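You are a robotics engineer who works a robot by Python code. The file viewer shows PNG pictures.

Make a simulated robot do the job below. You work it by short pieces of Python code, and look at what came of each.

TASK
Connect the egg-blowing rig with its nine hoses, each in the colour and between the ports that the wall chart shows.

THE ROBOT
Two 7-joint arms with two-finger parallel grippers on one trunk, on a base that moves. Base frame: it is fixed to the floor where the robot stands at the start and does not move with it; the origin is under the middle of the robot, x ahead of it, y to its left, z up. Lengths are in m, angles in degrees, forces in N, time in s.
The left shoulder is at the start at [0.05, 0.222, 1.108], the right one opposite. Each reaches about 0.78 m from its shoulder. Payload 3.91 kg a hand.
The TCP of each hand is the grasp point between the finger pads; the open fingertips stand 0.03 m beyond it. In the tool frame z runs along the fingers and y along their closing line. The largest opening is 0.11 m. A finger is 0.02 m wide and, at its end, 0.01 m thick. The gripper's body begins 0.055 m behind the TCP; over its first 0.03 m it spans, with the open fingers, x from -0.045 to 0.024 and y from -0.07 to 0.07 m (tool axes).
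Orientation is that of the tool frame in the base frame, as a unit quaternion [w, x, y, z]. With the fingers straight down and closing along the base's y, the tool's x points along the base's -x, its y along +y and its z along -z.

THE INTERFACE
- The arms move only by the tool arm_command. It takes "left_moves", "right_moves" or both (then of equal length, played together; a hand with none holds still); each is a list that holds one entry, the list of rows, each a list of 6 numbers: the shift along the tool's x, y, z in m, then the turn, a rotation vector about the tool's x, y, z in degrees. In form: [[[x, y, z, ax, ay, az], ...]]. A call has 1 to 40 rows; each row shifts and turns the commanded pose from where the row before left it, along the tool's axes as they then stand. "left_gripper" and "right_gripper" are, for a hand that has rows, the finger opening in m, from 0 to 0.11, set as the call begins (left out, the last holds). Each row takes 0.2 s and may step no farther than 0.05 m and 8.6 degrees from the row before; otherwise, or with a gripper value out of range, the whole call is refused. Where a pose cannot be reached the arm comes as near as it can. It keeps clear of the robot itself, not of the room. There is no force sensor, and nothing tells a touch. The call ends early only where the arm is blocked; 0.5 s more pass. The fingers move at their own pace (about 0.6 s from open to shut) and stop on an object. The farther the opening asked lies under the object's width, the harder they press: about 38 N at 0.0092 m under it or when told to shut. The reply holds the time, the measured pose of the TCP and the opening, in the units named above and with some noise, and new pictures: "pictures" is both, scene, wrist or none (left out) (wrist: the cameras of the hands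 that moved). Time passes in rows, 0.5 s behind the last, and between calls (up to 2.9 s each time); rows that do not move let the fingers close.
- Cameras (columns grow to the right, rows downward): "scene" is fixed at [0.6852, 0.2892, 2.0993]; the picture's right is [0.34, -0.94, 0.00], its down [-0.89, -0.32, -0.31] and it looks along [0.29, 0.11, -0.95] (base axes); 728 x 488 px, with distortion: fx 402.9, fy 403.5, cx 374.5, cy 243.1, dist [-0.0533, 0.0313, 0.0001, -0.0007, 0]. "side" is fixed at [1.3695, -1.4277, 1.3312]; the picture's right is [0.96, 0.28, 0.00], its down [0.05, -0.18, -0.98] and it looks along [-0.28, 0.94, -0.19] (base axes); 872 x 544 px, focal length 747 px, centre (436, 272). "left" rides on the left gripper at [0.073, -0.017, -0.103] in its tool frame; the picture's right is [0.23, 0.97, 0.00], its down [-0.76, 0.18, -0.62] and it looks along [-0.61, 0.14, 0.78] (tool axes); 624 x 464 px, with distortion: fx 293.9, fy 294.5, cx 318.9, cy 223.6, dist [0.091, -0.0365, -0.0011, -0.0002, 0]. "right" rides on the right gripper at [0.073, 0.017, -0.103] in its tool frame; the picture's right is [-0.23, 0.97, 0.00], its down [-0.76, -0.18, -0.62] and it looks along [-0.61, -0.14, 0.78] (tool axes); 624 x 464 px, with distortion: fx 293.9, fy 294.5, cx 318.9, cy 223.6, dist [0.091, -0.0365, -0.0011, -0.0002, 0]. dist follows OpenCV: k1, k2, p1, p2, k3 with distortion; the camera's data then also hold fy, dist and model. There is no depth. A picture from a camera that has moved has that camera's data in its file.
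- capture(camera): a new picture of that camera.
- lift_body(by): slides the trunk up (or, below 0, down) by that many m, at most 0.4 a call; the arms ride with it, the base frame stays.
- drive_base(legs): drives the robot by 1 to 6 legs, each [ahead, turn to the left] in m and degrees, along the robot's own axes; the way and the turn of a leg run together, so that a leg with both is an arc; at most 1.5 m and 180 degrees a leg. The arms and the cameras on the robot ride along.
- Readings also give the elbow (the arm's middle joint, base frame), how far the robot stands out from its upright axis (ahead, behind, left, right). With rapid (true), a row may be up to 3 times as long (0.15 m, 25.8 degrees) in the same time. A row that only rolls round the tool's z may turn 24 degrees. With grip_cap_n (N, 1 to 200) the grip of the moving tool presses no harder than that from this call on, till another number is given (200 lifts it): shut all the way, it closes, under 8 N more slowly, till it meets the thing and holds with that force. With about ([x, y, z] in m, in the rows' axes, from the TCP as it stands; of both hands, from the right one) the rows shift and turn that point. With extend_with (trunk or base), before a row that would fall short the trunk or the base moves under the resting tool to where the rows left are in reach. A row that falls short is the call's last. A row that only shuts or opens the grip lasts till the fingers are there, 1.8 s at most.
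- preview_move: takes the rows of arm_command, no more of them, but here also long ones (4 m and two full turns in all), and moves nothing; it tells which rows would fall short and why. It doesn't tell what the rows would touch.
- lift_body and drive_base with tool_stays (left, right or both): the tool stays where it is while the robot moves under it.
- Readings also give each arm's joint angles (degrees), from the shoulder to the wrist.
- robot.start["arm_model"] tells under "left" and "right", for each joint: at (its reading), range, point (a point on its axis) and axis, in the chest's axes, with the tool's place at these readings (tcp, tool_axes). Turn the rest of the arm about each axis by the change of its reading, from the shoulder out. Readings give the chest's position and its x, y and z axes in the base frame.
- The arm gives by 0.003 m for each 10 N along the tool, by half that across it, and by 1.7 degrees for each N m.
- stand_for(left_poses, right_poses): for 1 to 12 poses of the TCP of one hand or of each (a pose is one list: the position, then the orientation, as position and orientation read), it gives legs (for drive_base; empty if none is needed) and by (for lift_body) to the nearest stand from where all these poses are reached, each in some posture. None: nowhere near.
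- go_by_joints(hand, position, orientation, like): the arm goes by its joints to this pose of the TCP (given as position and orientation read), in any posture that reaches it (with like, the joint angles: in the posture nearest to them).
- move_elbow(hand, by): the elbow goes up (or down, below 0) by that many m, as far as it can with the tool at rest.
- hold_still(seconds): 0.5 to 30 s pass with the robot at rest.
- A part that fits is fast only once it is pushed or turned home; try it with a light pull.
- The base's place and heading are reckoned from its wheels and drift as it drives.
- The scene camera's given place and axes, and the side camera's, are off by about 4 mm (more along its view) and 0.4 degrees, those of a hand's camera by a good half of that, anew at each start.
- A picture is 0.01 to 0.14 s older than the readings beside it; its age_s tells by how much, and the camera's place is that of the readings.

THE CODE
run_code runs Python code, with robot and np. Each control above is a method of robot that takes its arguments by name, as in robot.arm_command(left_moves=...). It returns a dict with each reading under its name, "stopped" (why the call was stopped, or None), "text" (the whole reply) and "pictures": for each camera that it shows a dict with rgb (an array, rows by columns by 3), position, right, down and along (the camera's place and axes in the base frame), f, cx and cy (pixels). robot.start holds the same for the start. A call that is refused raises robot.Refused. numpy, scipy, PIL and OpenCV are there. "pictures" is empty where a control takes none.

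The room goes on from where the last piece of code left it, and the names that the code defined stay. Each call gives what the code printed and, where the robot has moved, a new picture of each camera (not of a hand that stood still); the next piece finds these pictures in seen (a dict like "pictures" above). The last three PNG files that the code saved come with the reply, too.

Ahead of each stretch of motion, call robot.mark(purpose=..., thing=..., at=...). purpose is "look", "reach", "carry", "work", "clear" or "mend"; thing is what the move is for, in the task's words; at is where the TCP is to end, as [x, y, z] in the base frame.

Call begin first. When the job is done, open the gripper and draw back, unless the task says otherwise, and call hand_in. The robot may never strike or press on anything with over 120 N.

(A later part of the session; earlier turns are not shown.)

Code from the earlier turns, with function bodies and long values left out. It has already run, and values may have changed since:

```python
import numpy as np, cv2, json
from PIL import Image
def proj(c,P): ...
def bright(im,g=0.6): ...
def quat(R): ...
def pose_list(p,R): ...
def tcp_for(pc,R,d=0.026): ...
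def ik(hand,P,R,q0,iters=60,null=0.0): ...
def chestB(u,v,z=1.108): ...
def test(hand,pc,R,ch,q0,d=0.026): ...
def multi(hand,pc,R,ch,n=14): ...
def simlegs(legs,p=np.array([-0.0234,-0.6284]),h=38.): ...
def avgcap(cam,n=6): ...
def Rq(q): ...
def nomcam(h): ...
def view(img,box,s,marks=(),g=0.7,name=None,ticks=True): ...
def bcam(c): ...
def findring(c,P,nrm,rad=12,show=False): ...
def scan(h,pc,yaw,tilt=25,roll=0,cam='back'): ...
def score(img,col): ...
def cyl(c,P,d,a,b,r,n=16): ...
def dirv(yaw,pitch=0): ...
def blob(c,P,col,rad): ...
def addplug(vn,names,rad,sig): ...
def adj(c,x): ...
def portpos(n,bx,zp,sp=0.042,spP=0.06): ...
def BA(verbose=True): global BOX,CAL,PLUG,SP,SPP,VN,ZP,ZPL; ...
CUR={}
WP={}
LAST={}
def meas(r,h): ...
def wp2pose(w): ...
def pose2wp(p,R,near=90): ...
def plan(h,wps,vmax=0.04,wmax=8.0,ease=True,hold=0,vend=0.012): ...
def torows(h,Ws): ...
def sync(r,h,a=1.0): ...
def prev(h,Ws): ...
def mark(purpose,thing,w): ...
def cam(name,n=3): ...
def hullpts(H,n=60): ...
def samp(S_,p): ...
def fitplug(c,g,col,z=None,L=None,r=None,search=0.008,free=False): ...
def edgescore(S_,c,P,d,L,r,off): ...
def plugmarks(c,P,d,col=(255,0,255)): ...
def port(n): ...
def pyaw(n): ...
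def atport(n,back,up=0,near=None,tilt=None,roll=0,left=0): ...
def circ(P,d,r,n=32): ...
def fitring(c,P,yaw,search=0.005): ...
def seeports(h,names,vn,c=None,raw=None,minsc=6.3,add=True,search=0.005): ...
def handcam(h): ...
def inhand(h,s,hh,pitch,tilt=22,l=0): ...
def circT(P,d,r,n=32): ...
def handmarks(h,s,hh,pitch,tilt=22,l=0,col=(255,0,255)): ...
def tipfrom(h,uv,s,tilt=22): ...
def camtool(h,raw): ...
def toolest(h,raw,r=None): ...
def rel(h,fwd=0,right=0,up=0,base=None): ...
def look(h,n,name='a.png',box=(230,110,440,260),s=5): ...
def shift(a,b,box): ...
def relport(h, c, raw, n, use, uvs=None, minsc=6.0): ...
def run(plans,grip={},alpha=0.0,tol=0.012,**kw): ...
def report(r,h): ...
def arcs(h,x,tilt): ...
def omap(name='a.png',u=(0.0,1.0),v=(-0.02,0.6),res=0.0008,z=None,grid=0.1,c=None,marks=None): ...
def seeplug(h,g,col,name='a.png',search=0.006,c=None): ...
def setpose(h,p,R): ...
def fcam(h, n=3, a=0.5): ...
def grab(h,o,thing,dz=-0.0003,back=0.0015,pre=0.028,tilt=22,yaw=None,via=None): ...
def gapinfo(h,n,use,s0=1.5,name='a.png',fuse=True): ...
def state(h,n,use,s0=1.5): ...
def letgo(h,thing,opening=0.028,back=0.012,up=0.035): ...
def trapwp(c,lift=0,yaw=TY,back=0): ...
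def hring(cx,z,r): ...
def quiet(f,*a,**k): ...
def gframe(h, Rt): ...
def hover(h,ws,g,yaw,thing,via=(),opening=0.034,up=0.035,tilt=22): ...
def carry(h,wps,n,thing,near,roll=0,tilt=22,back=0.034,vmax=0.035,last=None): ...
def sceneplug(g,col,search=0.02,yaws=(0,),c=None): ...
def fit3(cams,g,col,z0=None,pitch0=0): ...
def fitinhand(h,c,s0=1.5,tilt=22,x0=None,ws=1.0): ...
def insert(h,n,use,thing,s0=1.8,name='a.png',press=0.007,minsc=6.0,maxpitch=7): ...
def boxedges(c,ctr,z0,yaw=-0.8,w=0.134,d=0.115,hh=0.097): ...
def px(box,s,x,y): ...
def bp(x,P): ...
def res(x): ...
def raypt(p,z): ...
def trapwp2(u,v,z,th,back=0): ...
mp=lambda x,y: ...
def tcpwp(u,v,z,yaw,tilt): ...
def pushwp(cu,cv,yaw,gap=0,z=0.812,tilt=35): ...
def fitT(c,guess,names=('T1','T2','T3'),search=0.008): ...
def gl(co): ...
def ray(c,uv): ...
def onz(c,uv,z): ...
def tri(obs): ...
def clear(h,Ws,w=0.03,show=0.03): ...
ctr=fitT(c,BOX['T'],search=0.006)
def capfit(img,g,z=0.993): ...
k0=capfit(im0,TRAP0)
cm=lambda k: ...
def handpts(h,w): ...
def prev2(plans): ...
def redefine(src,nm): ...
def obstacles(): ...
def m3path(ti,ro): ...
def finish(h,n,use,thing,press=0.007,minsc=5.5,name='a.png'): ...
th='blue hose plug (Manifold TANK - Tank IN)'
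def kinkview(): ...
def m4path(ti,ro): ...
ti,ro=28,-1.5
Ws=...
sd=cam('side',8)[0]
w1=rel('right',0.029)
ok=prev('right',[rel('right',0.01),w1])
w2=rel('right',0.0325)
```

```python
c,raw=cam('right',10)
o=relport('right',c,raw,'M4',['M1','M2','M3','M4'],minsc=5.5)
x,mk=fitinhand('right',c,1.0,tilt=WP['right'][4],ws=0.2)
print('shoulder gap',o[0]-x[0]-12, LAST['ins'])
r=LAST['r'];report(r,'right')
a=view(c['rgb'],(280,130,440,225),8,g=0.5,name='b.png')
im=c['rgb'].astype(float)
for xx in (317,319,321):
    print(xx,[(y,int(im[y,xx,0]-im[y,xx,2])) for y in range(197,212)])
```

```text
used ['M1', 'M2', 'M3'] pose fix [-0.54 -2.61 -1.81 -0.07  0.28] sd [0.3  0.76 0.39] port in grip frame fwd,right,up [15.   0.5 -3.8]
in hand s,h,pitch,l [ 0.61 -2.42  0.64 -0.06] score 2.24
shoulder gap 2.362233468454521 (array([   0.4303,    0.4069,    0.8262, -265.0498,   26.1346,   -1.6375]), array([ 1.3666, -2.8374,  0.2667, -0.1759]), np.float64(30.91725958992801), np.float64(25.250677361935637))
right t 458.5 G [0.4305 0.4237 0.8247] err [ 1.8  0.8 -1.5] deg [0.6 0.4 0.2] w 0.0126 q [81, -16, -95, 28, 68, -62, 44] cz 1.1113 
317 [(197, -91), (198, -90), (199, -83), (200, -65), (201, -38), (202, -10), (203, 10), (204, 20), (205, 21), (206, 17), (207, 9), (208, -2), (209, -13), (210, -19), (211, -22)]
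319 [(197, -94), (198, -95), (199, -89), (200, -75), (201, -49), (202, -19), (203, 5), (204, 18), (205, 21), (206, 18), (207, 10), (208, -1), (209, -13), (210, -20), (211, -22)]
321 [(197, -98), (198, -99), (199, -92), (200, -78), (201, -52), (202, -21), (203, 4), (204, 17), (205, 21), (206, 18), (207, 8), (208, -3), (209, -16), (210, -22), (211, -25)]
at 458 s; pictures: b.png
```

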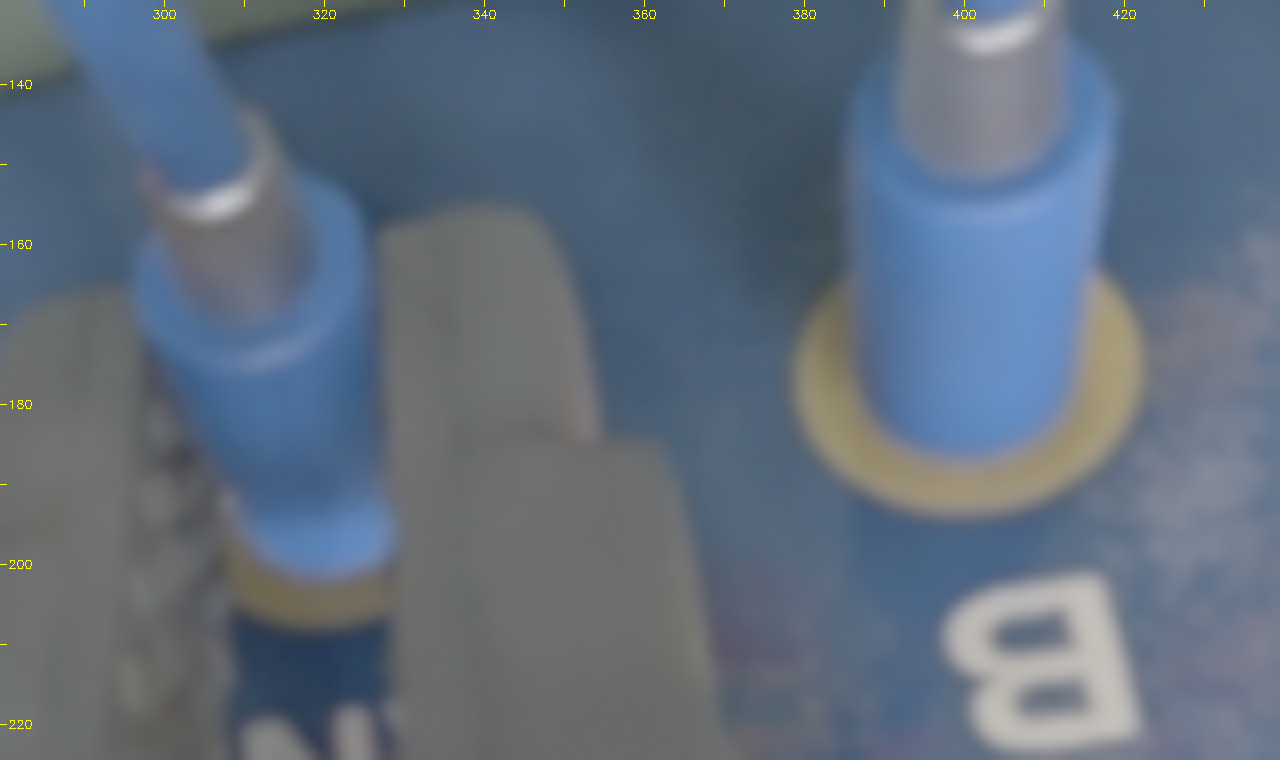

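```python
def band(c):
    im=c['rgb'].astype(float);p=(im[:,317:322,0]-im[:,317:322,2]).mean(1);ys=np.arange(196,216,0.05);q=np.interp(ys,np.arange(len(p)),p)
    j=np.argmax(q);a=ys[:j][np.argmin(abs(q[:j]-0.5*(q[j]+q[:j].min())))];b=ys[j:][np.argmin(abs(q[j:]-0.5*(q[j]+q[-1])))];return round(a,2),round(b,2),round(b-a,2)
print('before',band(c))
w=rel('right',-0.0012);mark('work','light pull on '+th,w)
run({'right':[w]},tol=0.03)
c,raw=cam('right',10);o=relport('right',c,raw,'M4',['M1','M2','M3','M4'],minsc=5.5)
print('after',band(c),'give',-(meas(LAST['r'],'right')[0]-CUR['right'][0])@dirv(WP['right'][3])*1e3)
a=view(c['rgb'],(280,130,440,225),8,g=0.5,name='b.png')
```

```text
before (np.float64(201.35), np.float64(207.9), np.float64(6.55))
right t 458.7 G [0.4305 0.4236 0.8247] err [ 1.8  1.9 -1.5] deg [0.6 0.5 0.2] w 0.0126 q [81, -16, -95, 28, 68, -62, 44] cz 1.1113 
used ['M1', 'M2', 'M3'] pose fix [-0.41 -2.86 -1.8  -0.1   0.34] sd [0.21 0.63 0.35] port in grip frame fwd,right,up [15.3  0.4 -3.8]
after (np.float64(201.35), np.float64(208.0), np.float64(6.65)) give -1.716487390070798
at 459 s; pictures: scene, side, b.png
```

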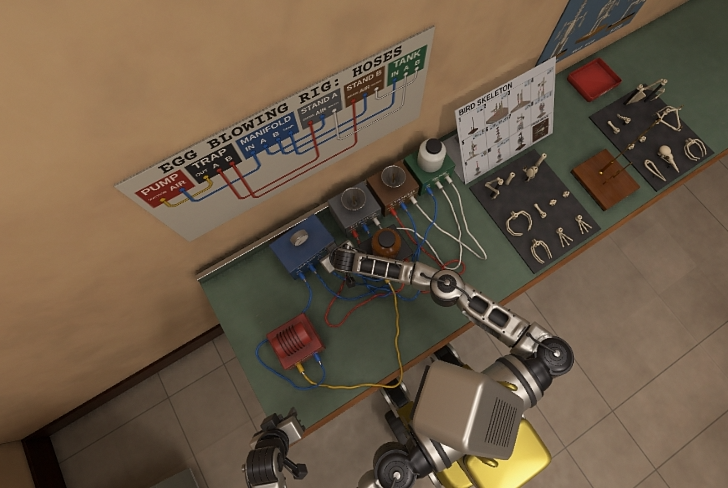

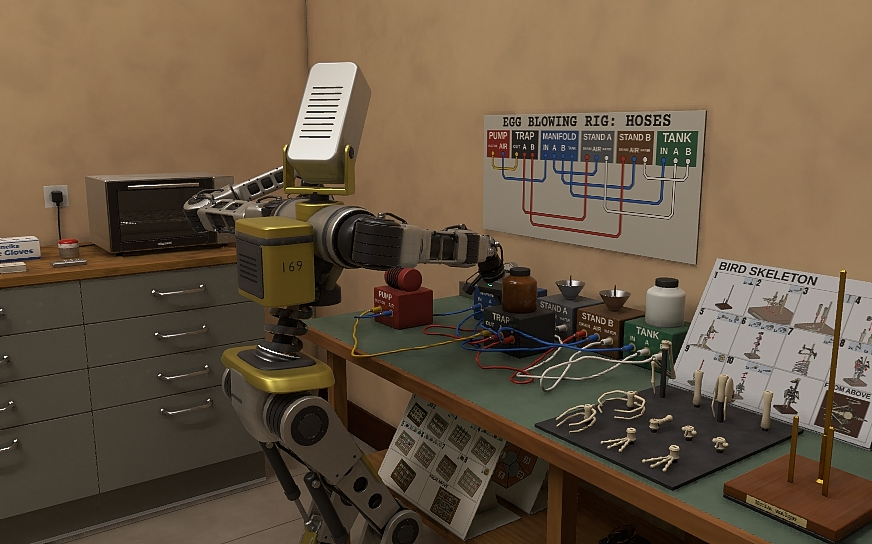

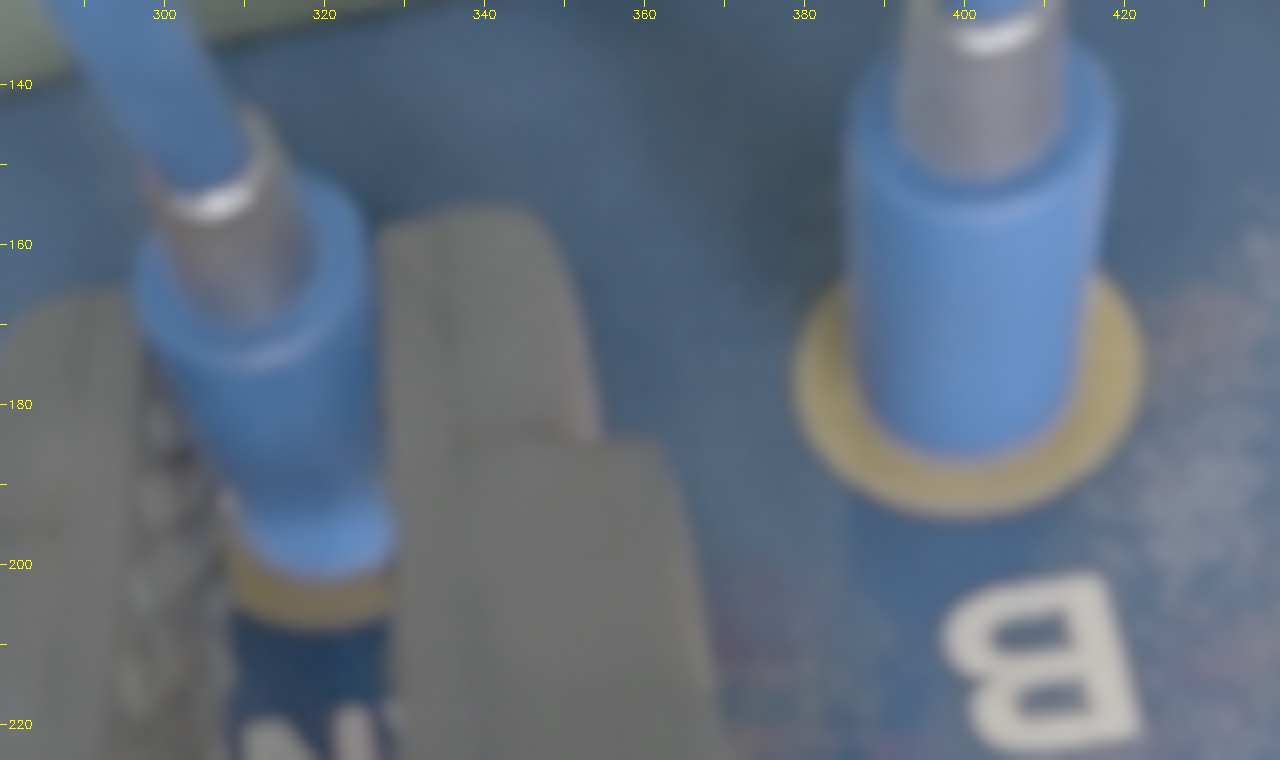

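```python
ws=letgo('right',th,opening=0.026)
c,raw=cam('right',8)
view(c['rgb'],(280,120,440,225),7,g=0.5,name='a.png')
view(c['rgb'],(70,150,220,280),7,g=0.6,name='b.png')
for end in([[0.43,0.33,0.95,-265,27,0],[0.46,0.21,1.02,-265,27,0],[0.60,0.15,1.07,-266,25,0],[0.74,0.17,1.06,-268,24,0]],
           [[0.43,0.33,0.95,-265,27,0],[0.48,0.22,1.04,-265,25,0],[0.62,0.19,1.08,-266,20,0],[0.74,0.20,1.06,-268,20,0]]):
    Ws=plan('right',ws+end);prev('right',Ws);clear('right',Ws,0.026)
```

```text
right t 459.6 G [0.4296 0.4199 0.8256] err [ 0.9 -2.6 -0.5] deg [-0.   0.3  0.2] w 0.0255 q [81, -16, -94, 28, 69, -62, 44] cz 1.1119 
preview 18 every row is in reach
clear: {('T', 'body'): (27, 0, [0.024, -0.07, -0.055]), ('Tbottle', 'body'): (27, 2, [0.03, -0.07, -0.085]), ('M', 'finger'): (7, 0, [-0.01, -0.023, 0.03])} of 18
preview 18 every row is in reach
clear: {('T', 'body'): (26, 0, [0.024, -0.07, -0.055]), ('Tbottle', 'body'): (27, 1, [0.03, -0.07, -0.115]), ('M', 'finger'): (7, 0, [-0.01, -0.023, 0.03])} of 18
at 460 s; pictures: scene, right, side, a.png, b.png
```

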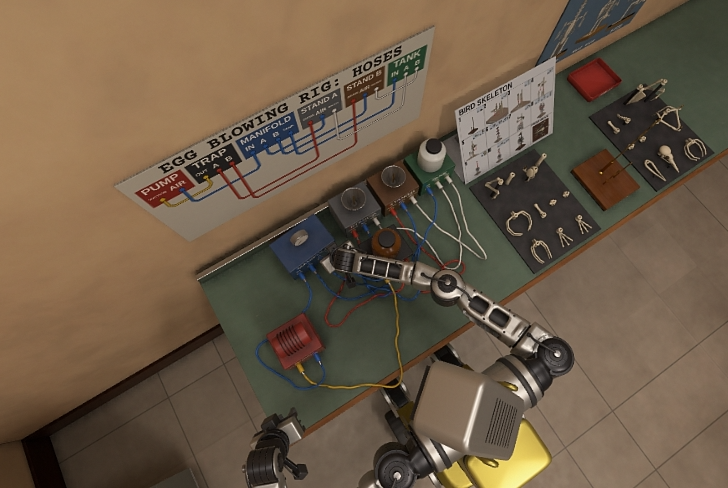

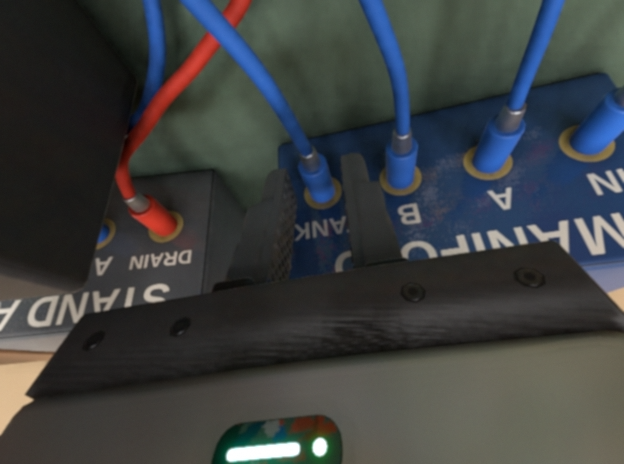

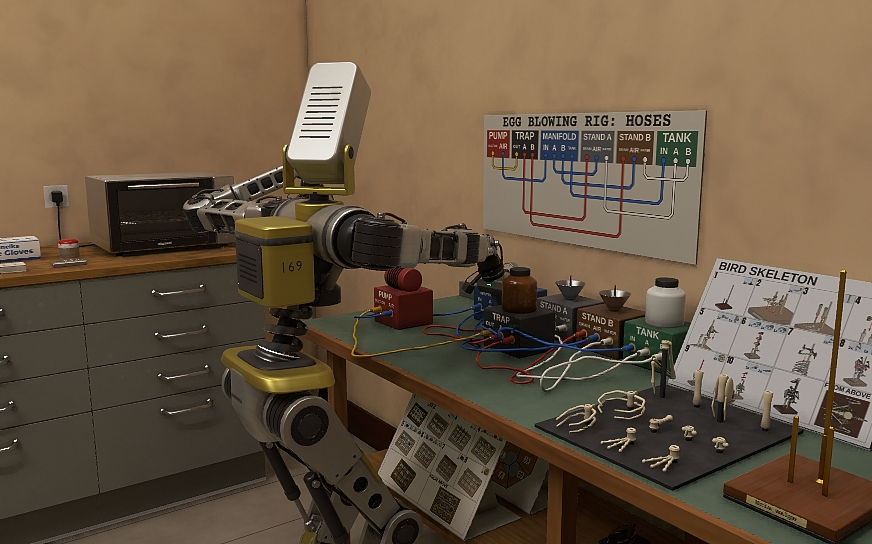

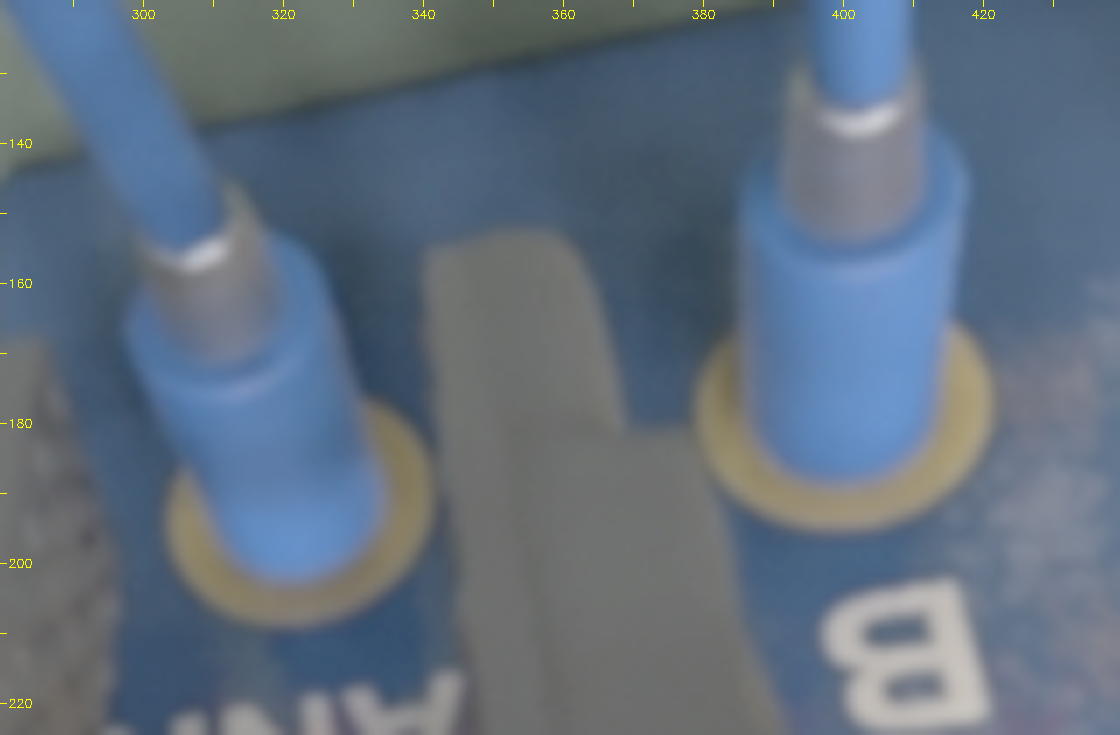

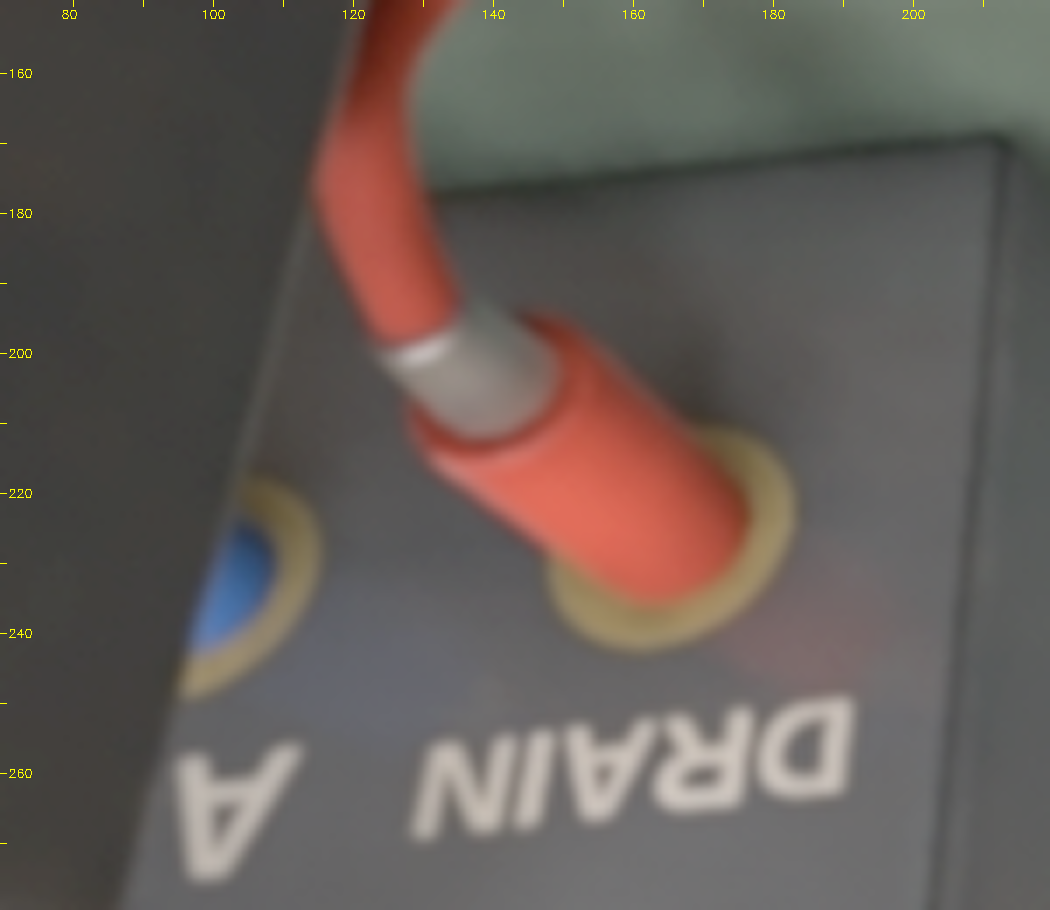

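```python
end=[[0.43,0.32,0.93,-265,27,0],[0.46,0.21,0.95,-265,26,0],[0.55,0.165,0.955,-266,24,0]]
Ws=plan('right',ws+end);Wend=[0.77,0.19,1.0,-268,24,0]
assert prev('right',Ws+[np.array([0.66,0.17,0.975,-267,24,0]),np.array(Wend)]);assert clear('right',Ws,0.026)>0.005
mark('clear',th,Wend);run({'right':Ws})
c,raw=cam('right',8);cT=c
Image.fromarray(cv2.resize(bright(c['rgb'][:300],0.65),None,fx=2.4,fy=2.4,interpolation=cv2.INTER_CUBIC)).save('a.png')
cc=cam('scene',8)[0];k1=capfit(cc['rgb'],ctr);print(k0,k1)
```

```text
preview 14 every row is in reach
clear: {('T', 'body'): (27, 0, [0.024, -0.07, -0.055]), ('Tbottle', 'body'): (27, 1, [0.03, -0.07, -0.115]), ('M', 'finger'): (7, 0, [-0.01, -0.023, 0.03])} of 12
right t 462.3 G [0.5518 0.162  0.9556] err [ 2.  -3.2  0.5] deg [0.4 0.5 0.3] w 0.0255 q [95, 30, -85, 128, 73, -94, 92] cz 1.1085 
[0.5638 0.3661 0.0261] [0.5722 0.3213 0.026 ]
at 462 s; pictures: scene, right, side, a.png
```

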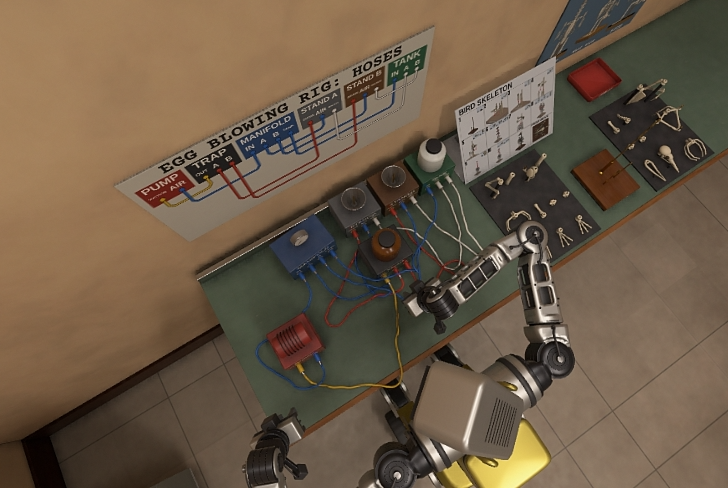

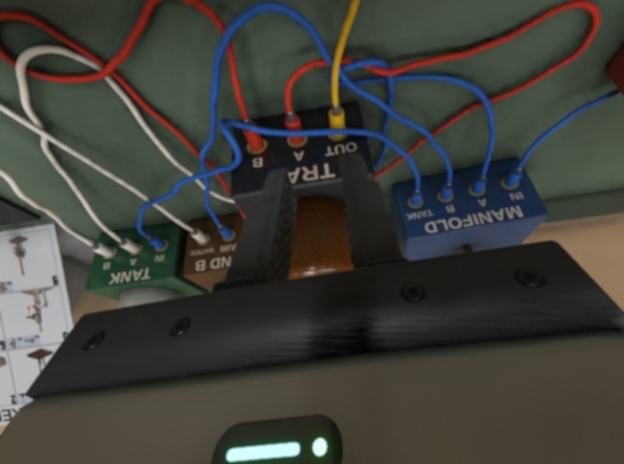

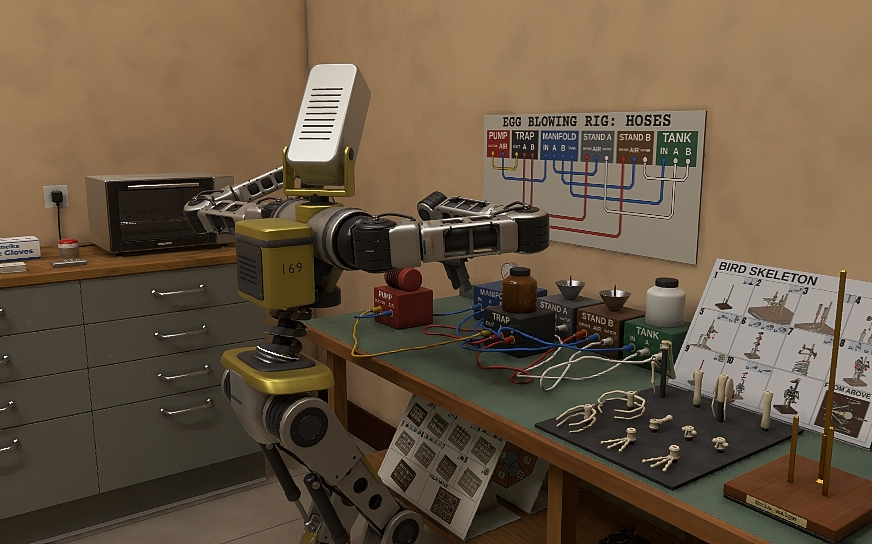

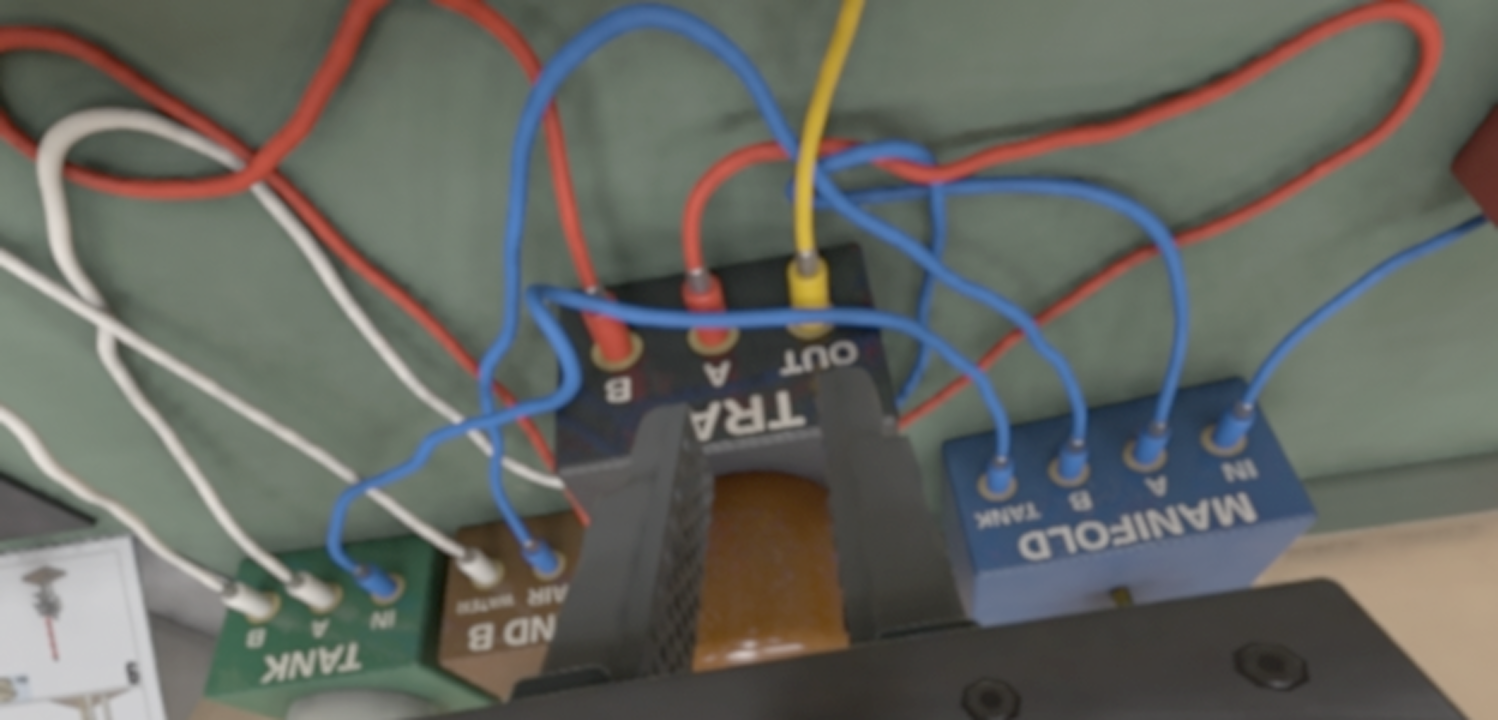

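```python
Ws=plan('right',[[0.66,0.17,0.97,-267,24,0],[0.79,0.20,0.985,-269,24,0]])
assert prev('right',Ws);assert clear('right',Ws,0.08)>0.03
mark('clear',th,Ws[-1]);run({'right':Ws},{'right':0.08})
c,raw=cam('right',10);cK=c
Image.fromarray(cv2.resize(bright(c['rgb'][60:280,150:560],0.65),None,fx=3.6,fy=3.6,interpolation=cv2.INTER_CUBIC)).save('a.png')
cs_=omap('b.png',(0.0,1.05),(-0.08,0.62),0.0008,c=cam('scene',12)[0])
sd=cam('side',12)[0]
view(sd['rgb'],(350,270,690,400),4.4,name='c.png',g=0.7)
```

```text
preview 9 every row is in reach
clear: {} of 9
right t 464.5 G [0.7914 0.1989 0.9832] err [ 1.6 -1.1 -1.8] deg [-0.2  0.4  0.3] w 0.0795 q [93, 76, -77, 125, 82, -86, 47] cz 1.1109
at 465 s; pictures: scene, right, side, a.png, b.png, c.png
```

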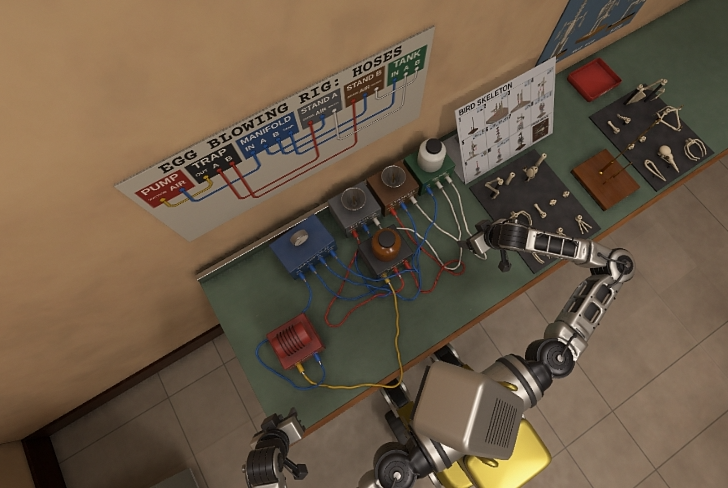

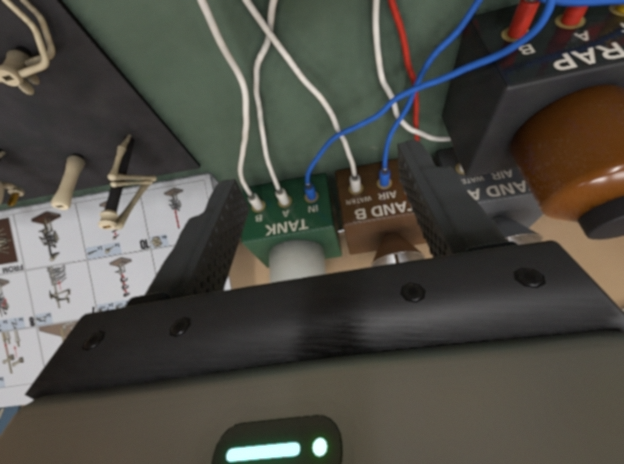

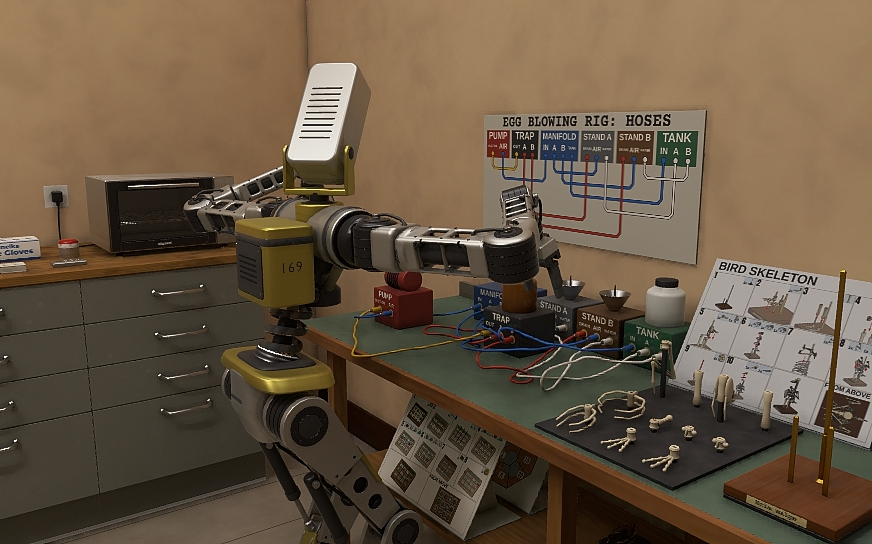

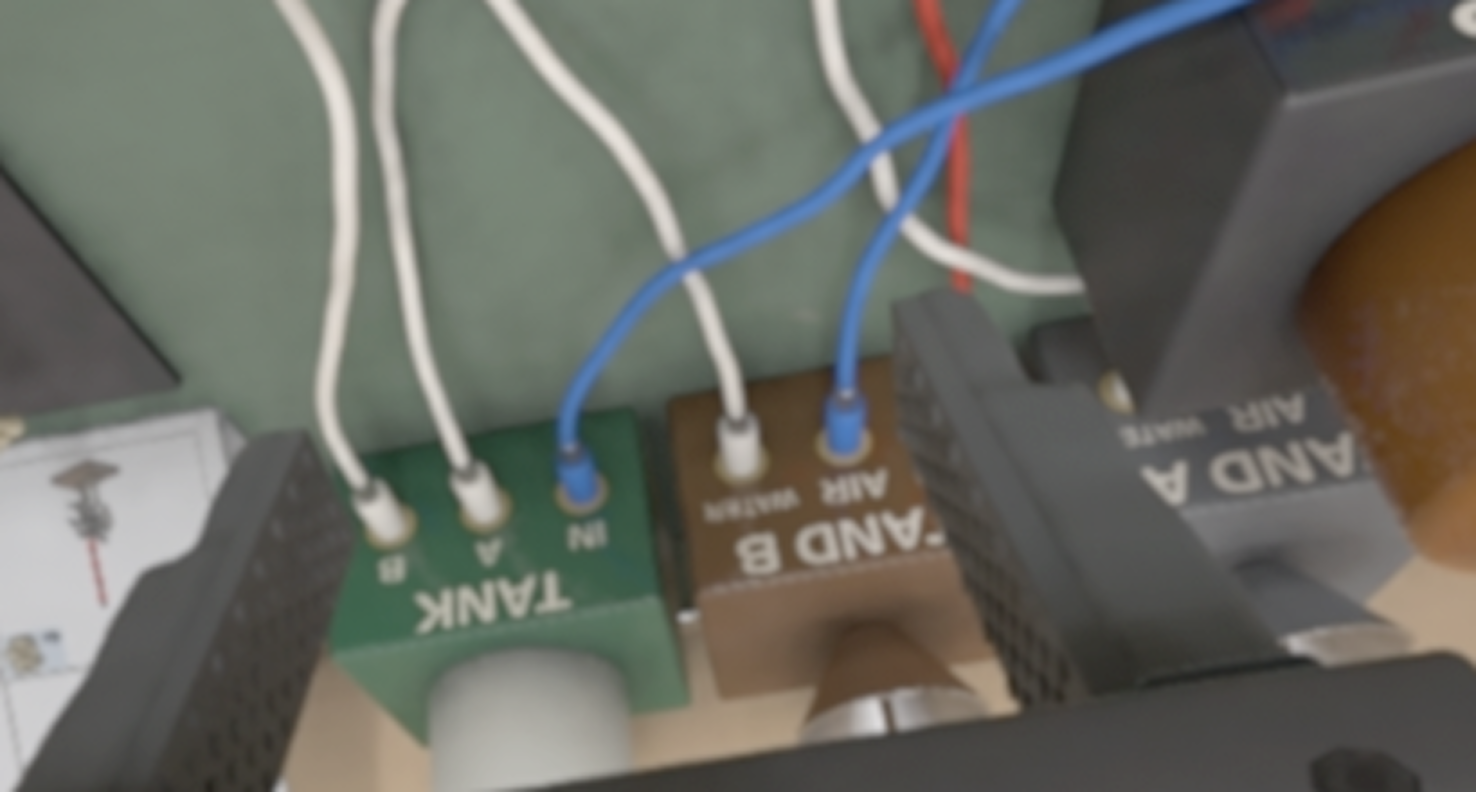

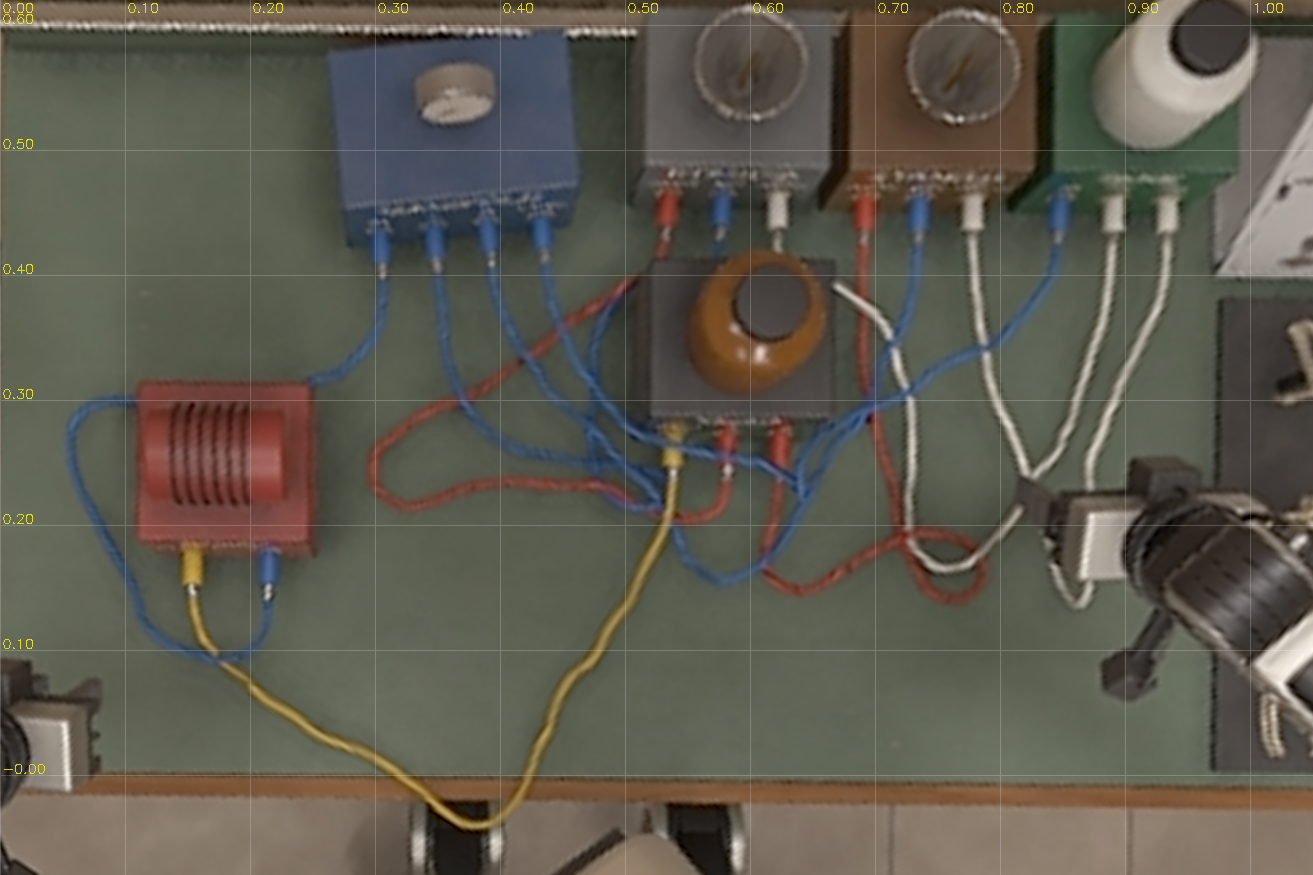

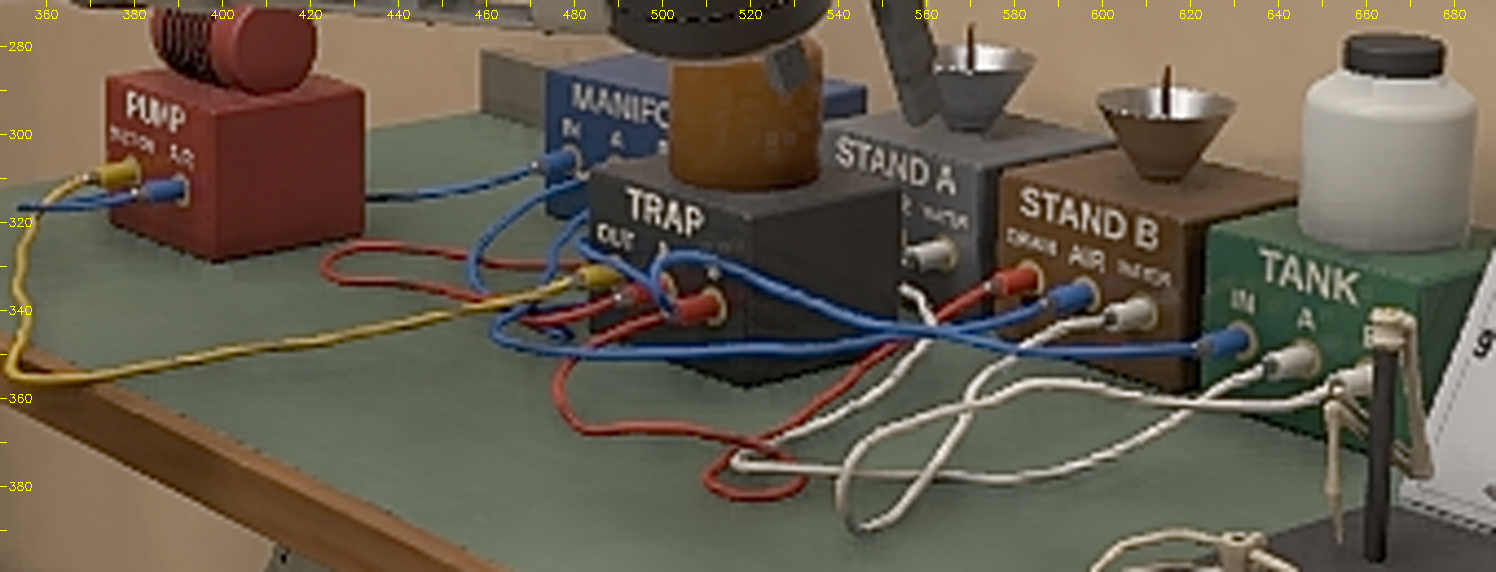

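```python
now=cs_['rgb'];st0=robot.start['pictures']['scene']['rgb']
def big(im,box,s): return cv2.resize(bright(im[box[1]:box[3],box[0]:box[2]],0.7),None,fx=s,fy=s,interpolation=cv2.INTER_CUBIC)
Image.fromarray(np.vstack([big(st0,(230,40,728,400),2.2),big(now,(230,40,728,400),2.2)])).save('a.png')
Image.fromarray(big(robot.start['pictures']['side']['rgb'],(478,102,712,270),5.5)).save('b.png')
# strips along each plug's axis, from the scene camera
tiles=[]
for n in ['P1','P2','T1','T2','T3','M1','M2','M3','M4','A1','A2','A3','B1','B2','B3','K1','K2','K3']:
    p=port(n);d=dirv(pyaw(n));l=dirv(pyaw(n)-90)
    a,b=np.meshgrid(np.arange(-0.014,0.014,0.00035),np.arange(0.02,-0.06,-0.00035))
    uv=proj(cs_,p+a.reshape(-1,1)*l+b.reshape(-1,1)*d).astype(np.float32).reshape(*a.shape,2)
    t=cv2.remap(bright(now,0.7),uv[...,0],uv[...,1],cv2.INTER_CUBIC);cv2.putText(t,n,(25,14),0,0.5,(255,255,0),1)
    for yy in(0,-0.026): y=int((0.02-yy)/0.00035);cv2.line(t,(0,y),(12,y),(255,0,255),1);cv2.line(t,(68,y),(80,y),(255,0,255),1)
    tiles.append(t)
Image.fromarray(np.hstack(tiles)).save('c.png')
k1=capfit(now,ctr);print('trap moved mm',np.linalg.norm(k1[:2]-k0[:2])*1e3)
```

```text
trap moved mm 45.64654369312915
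at 465 s; pictures: a.png, b.png, c.png
```

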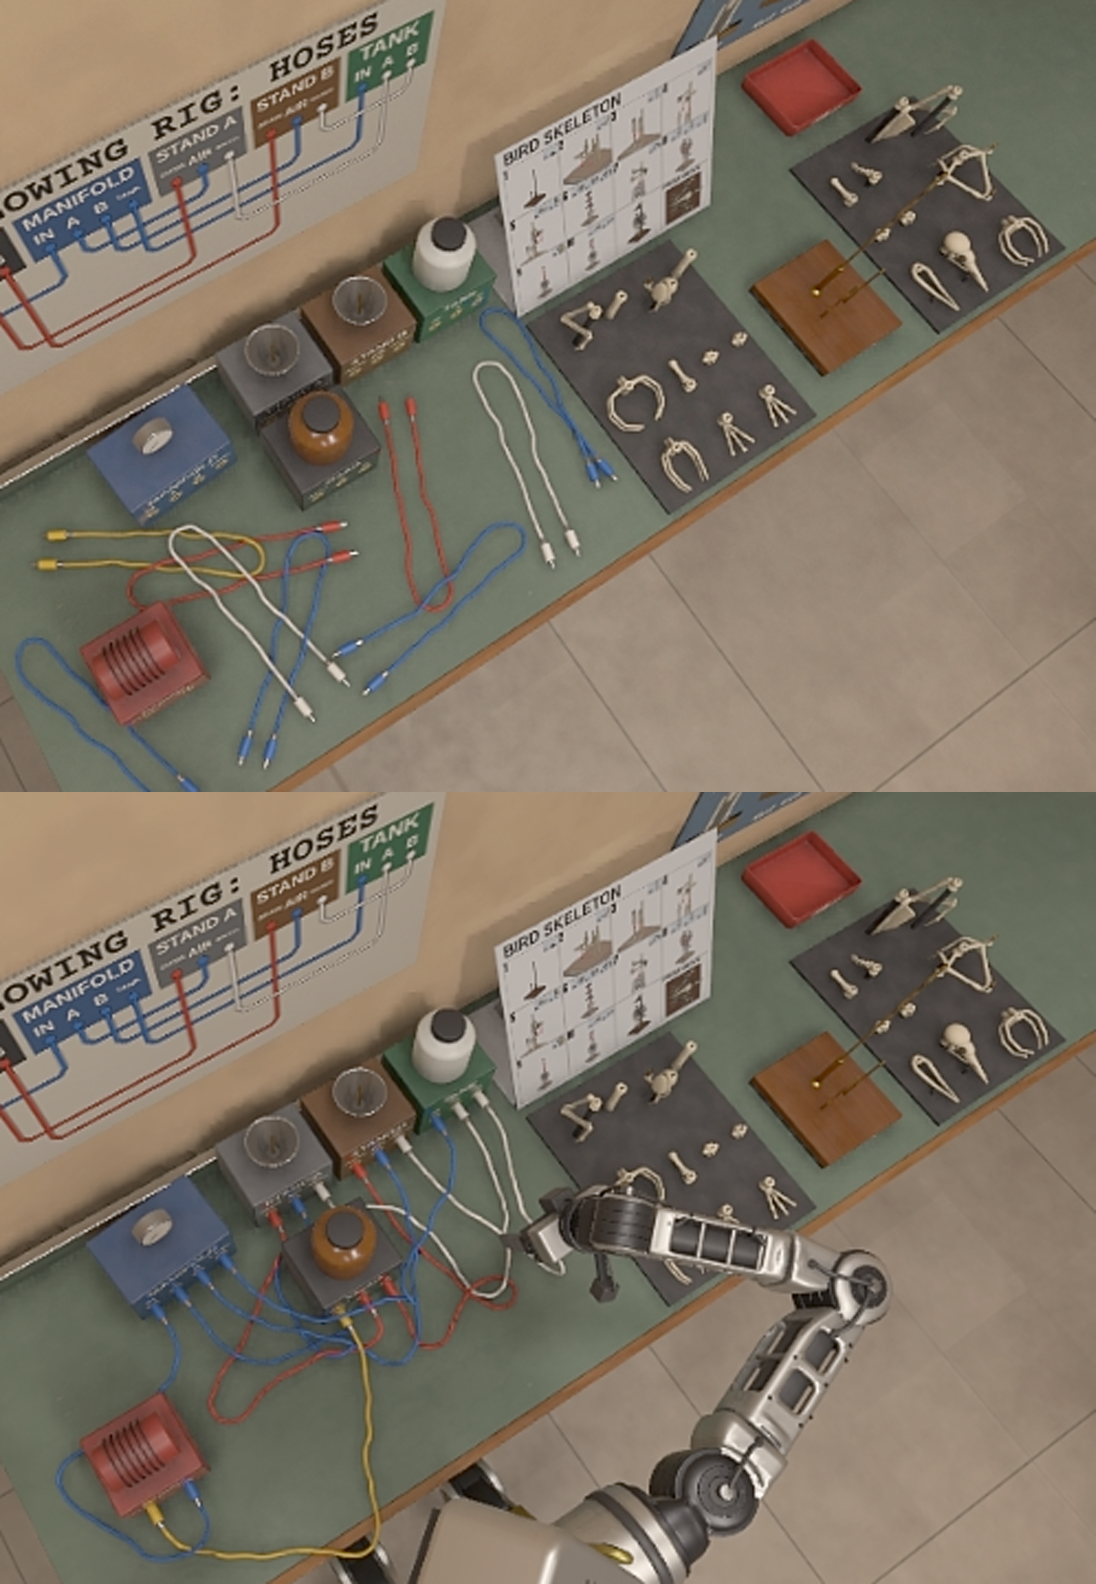

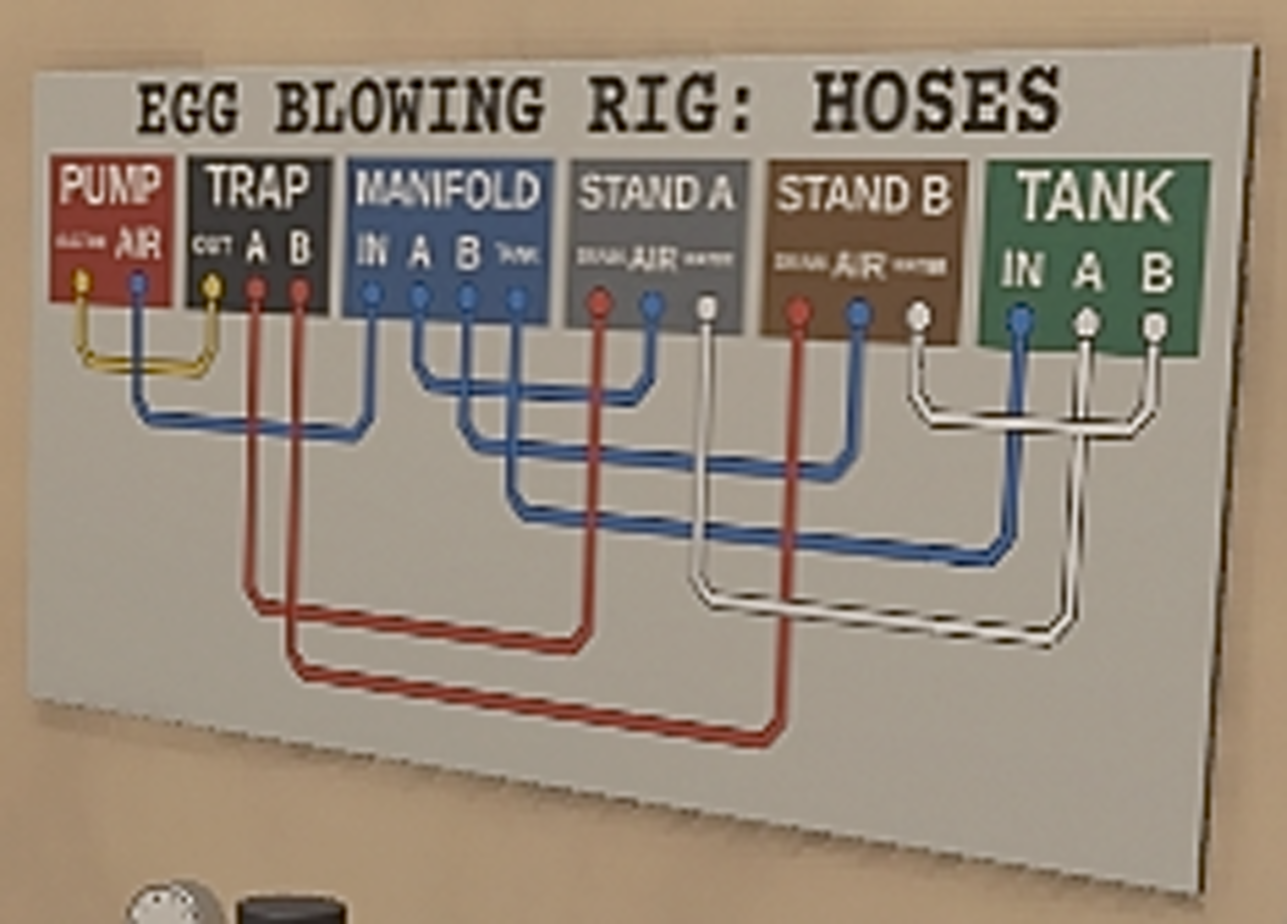

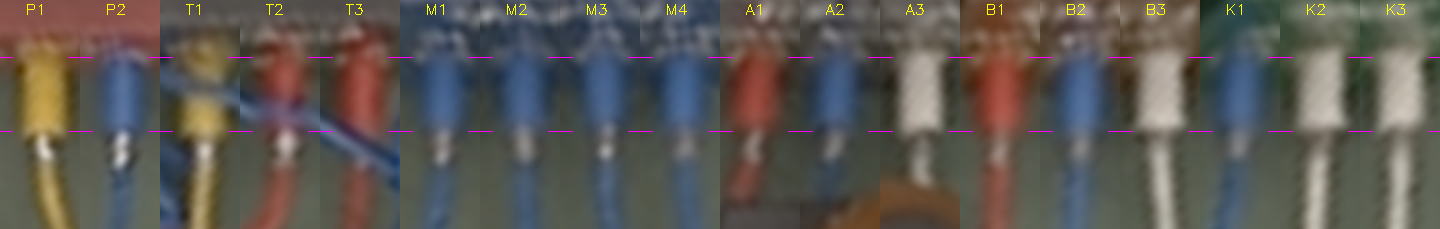

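Request:
hand_in()

```text
Handed in.
```

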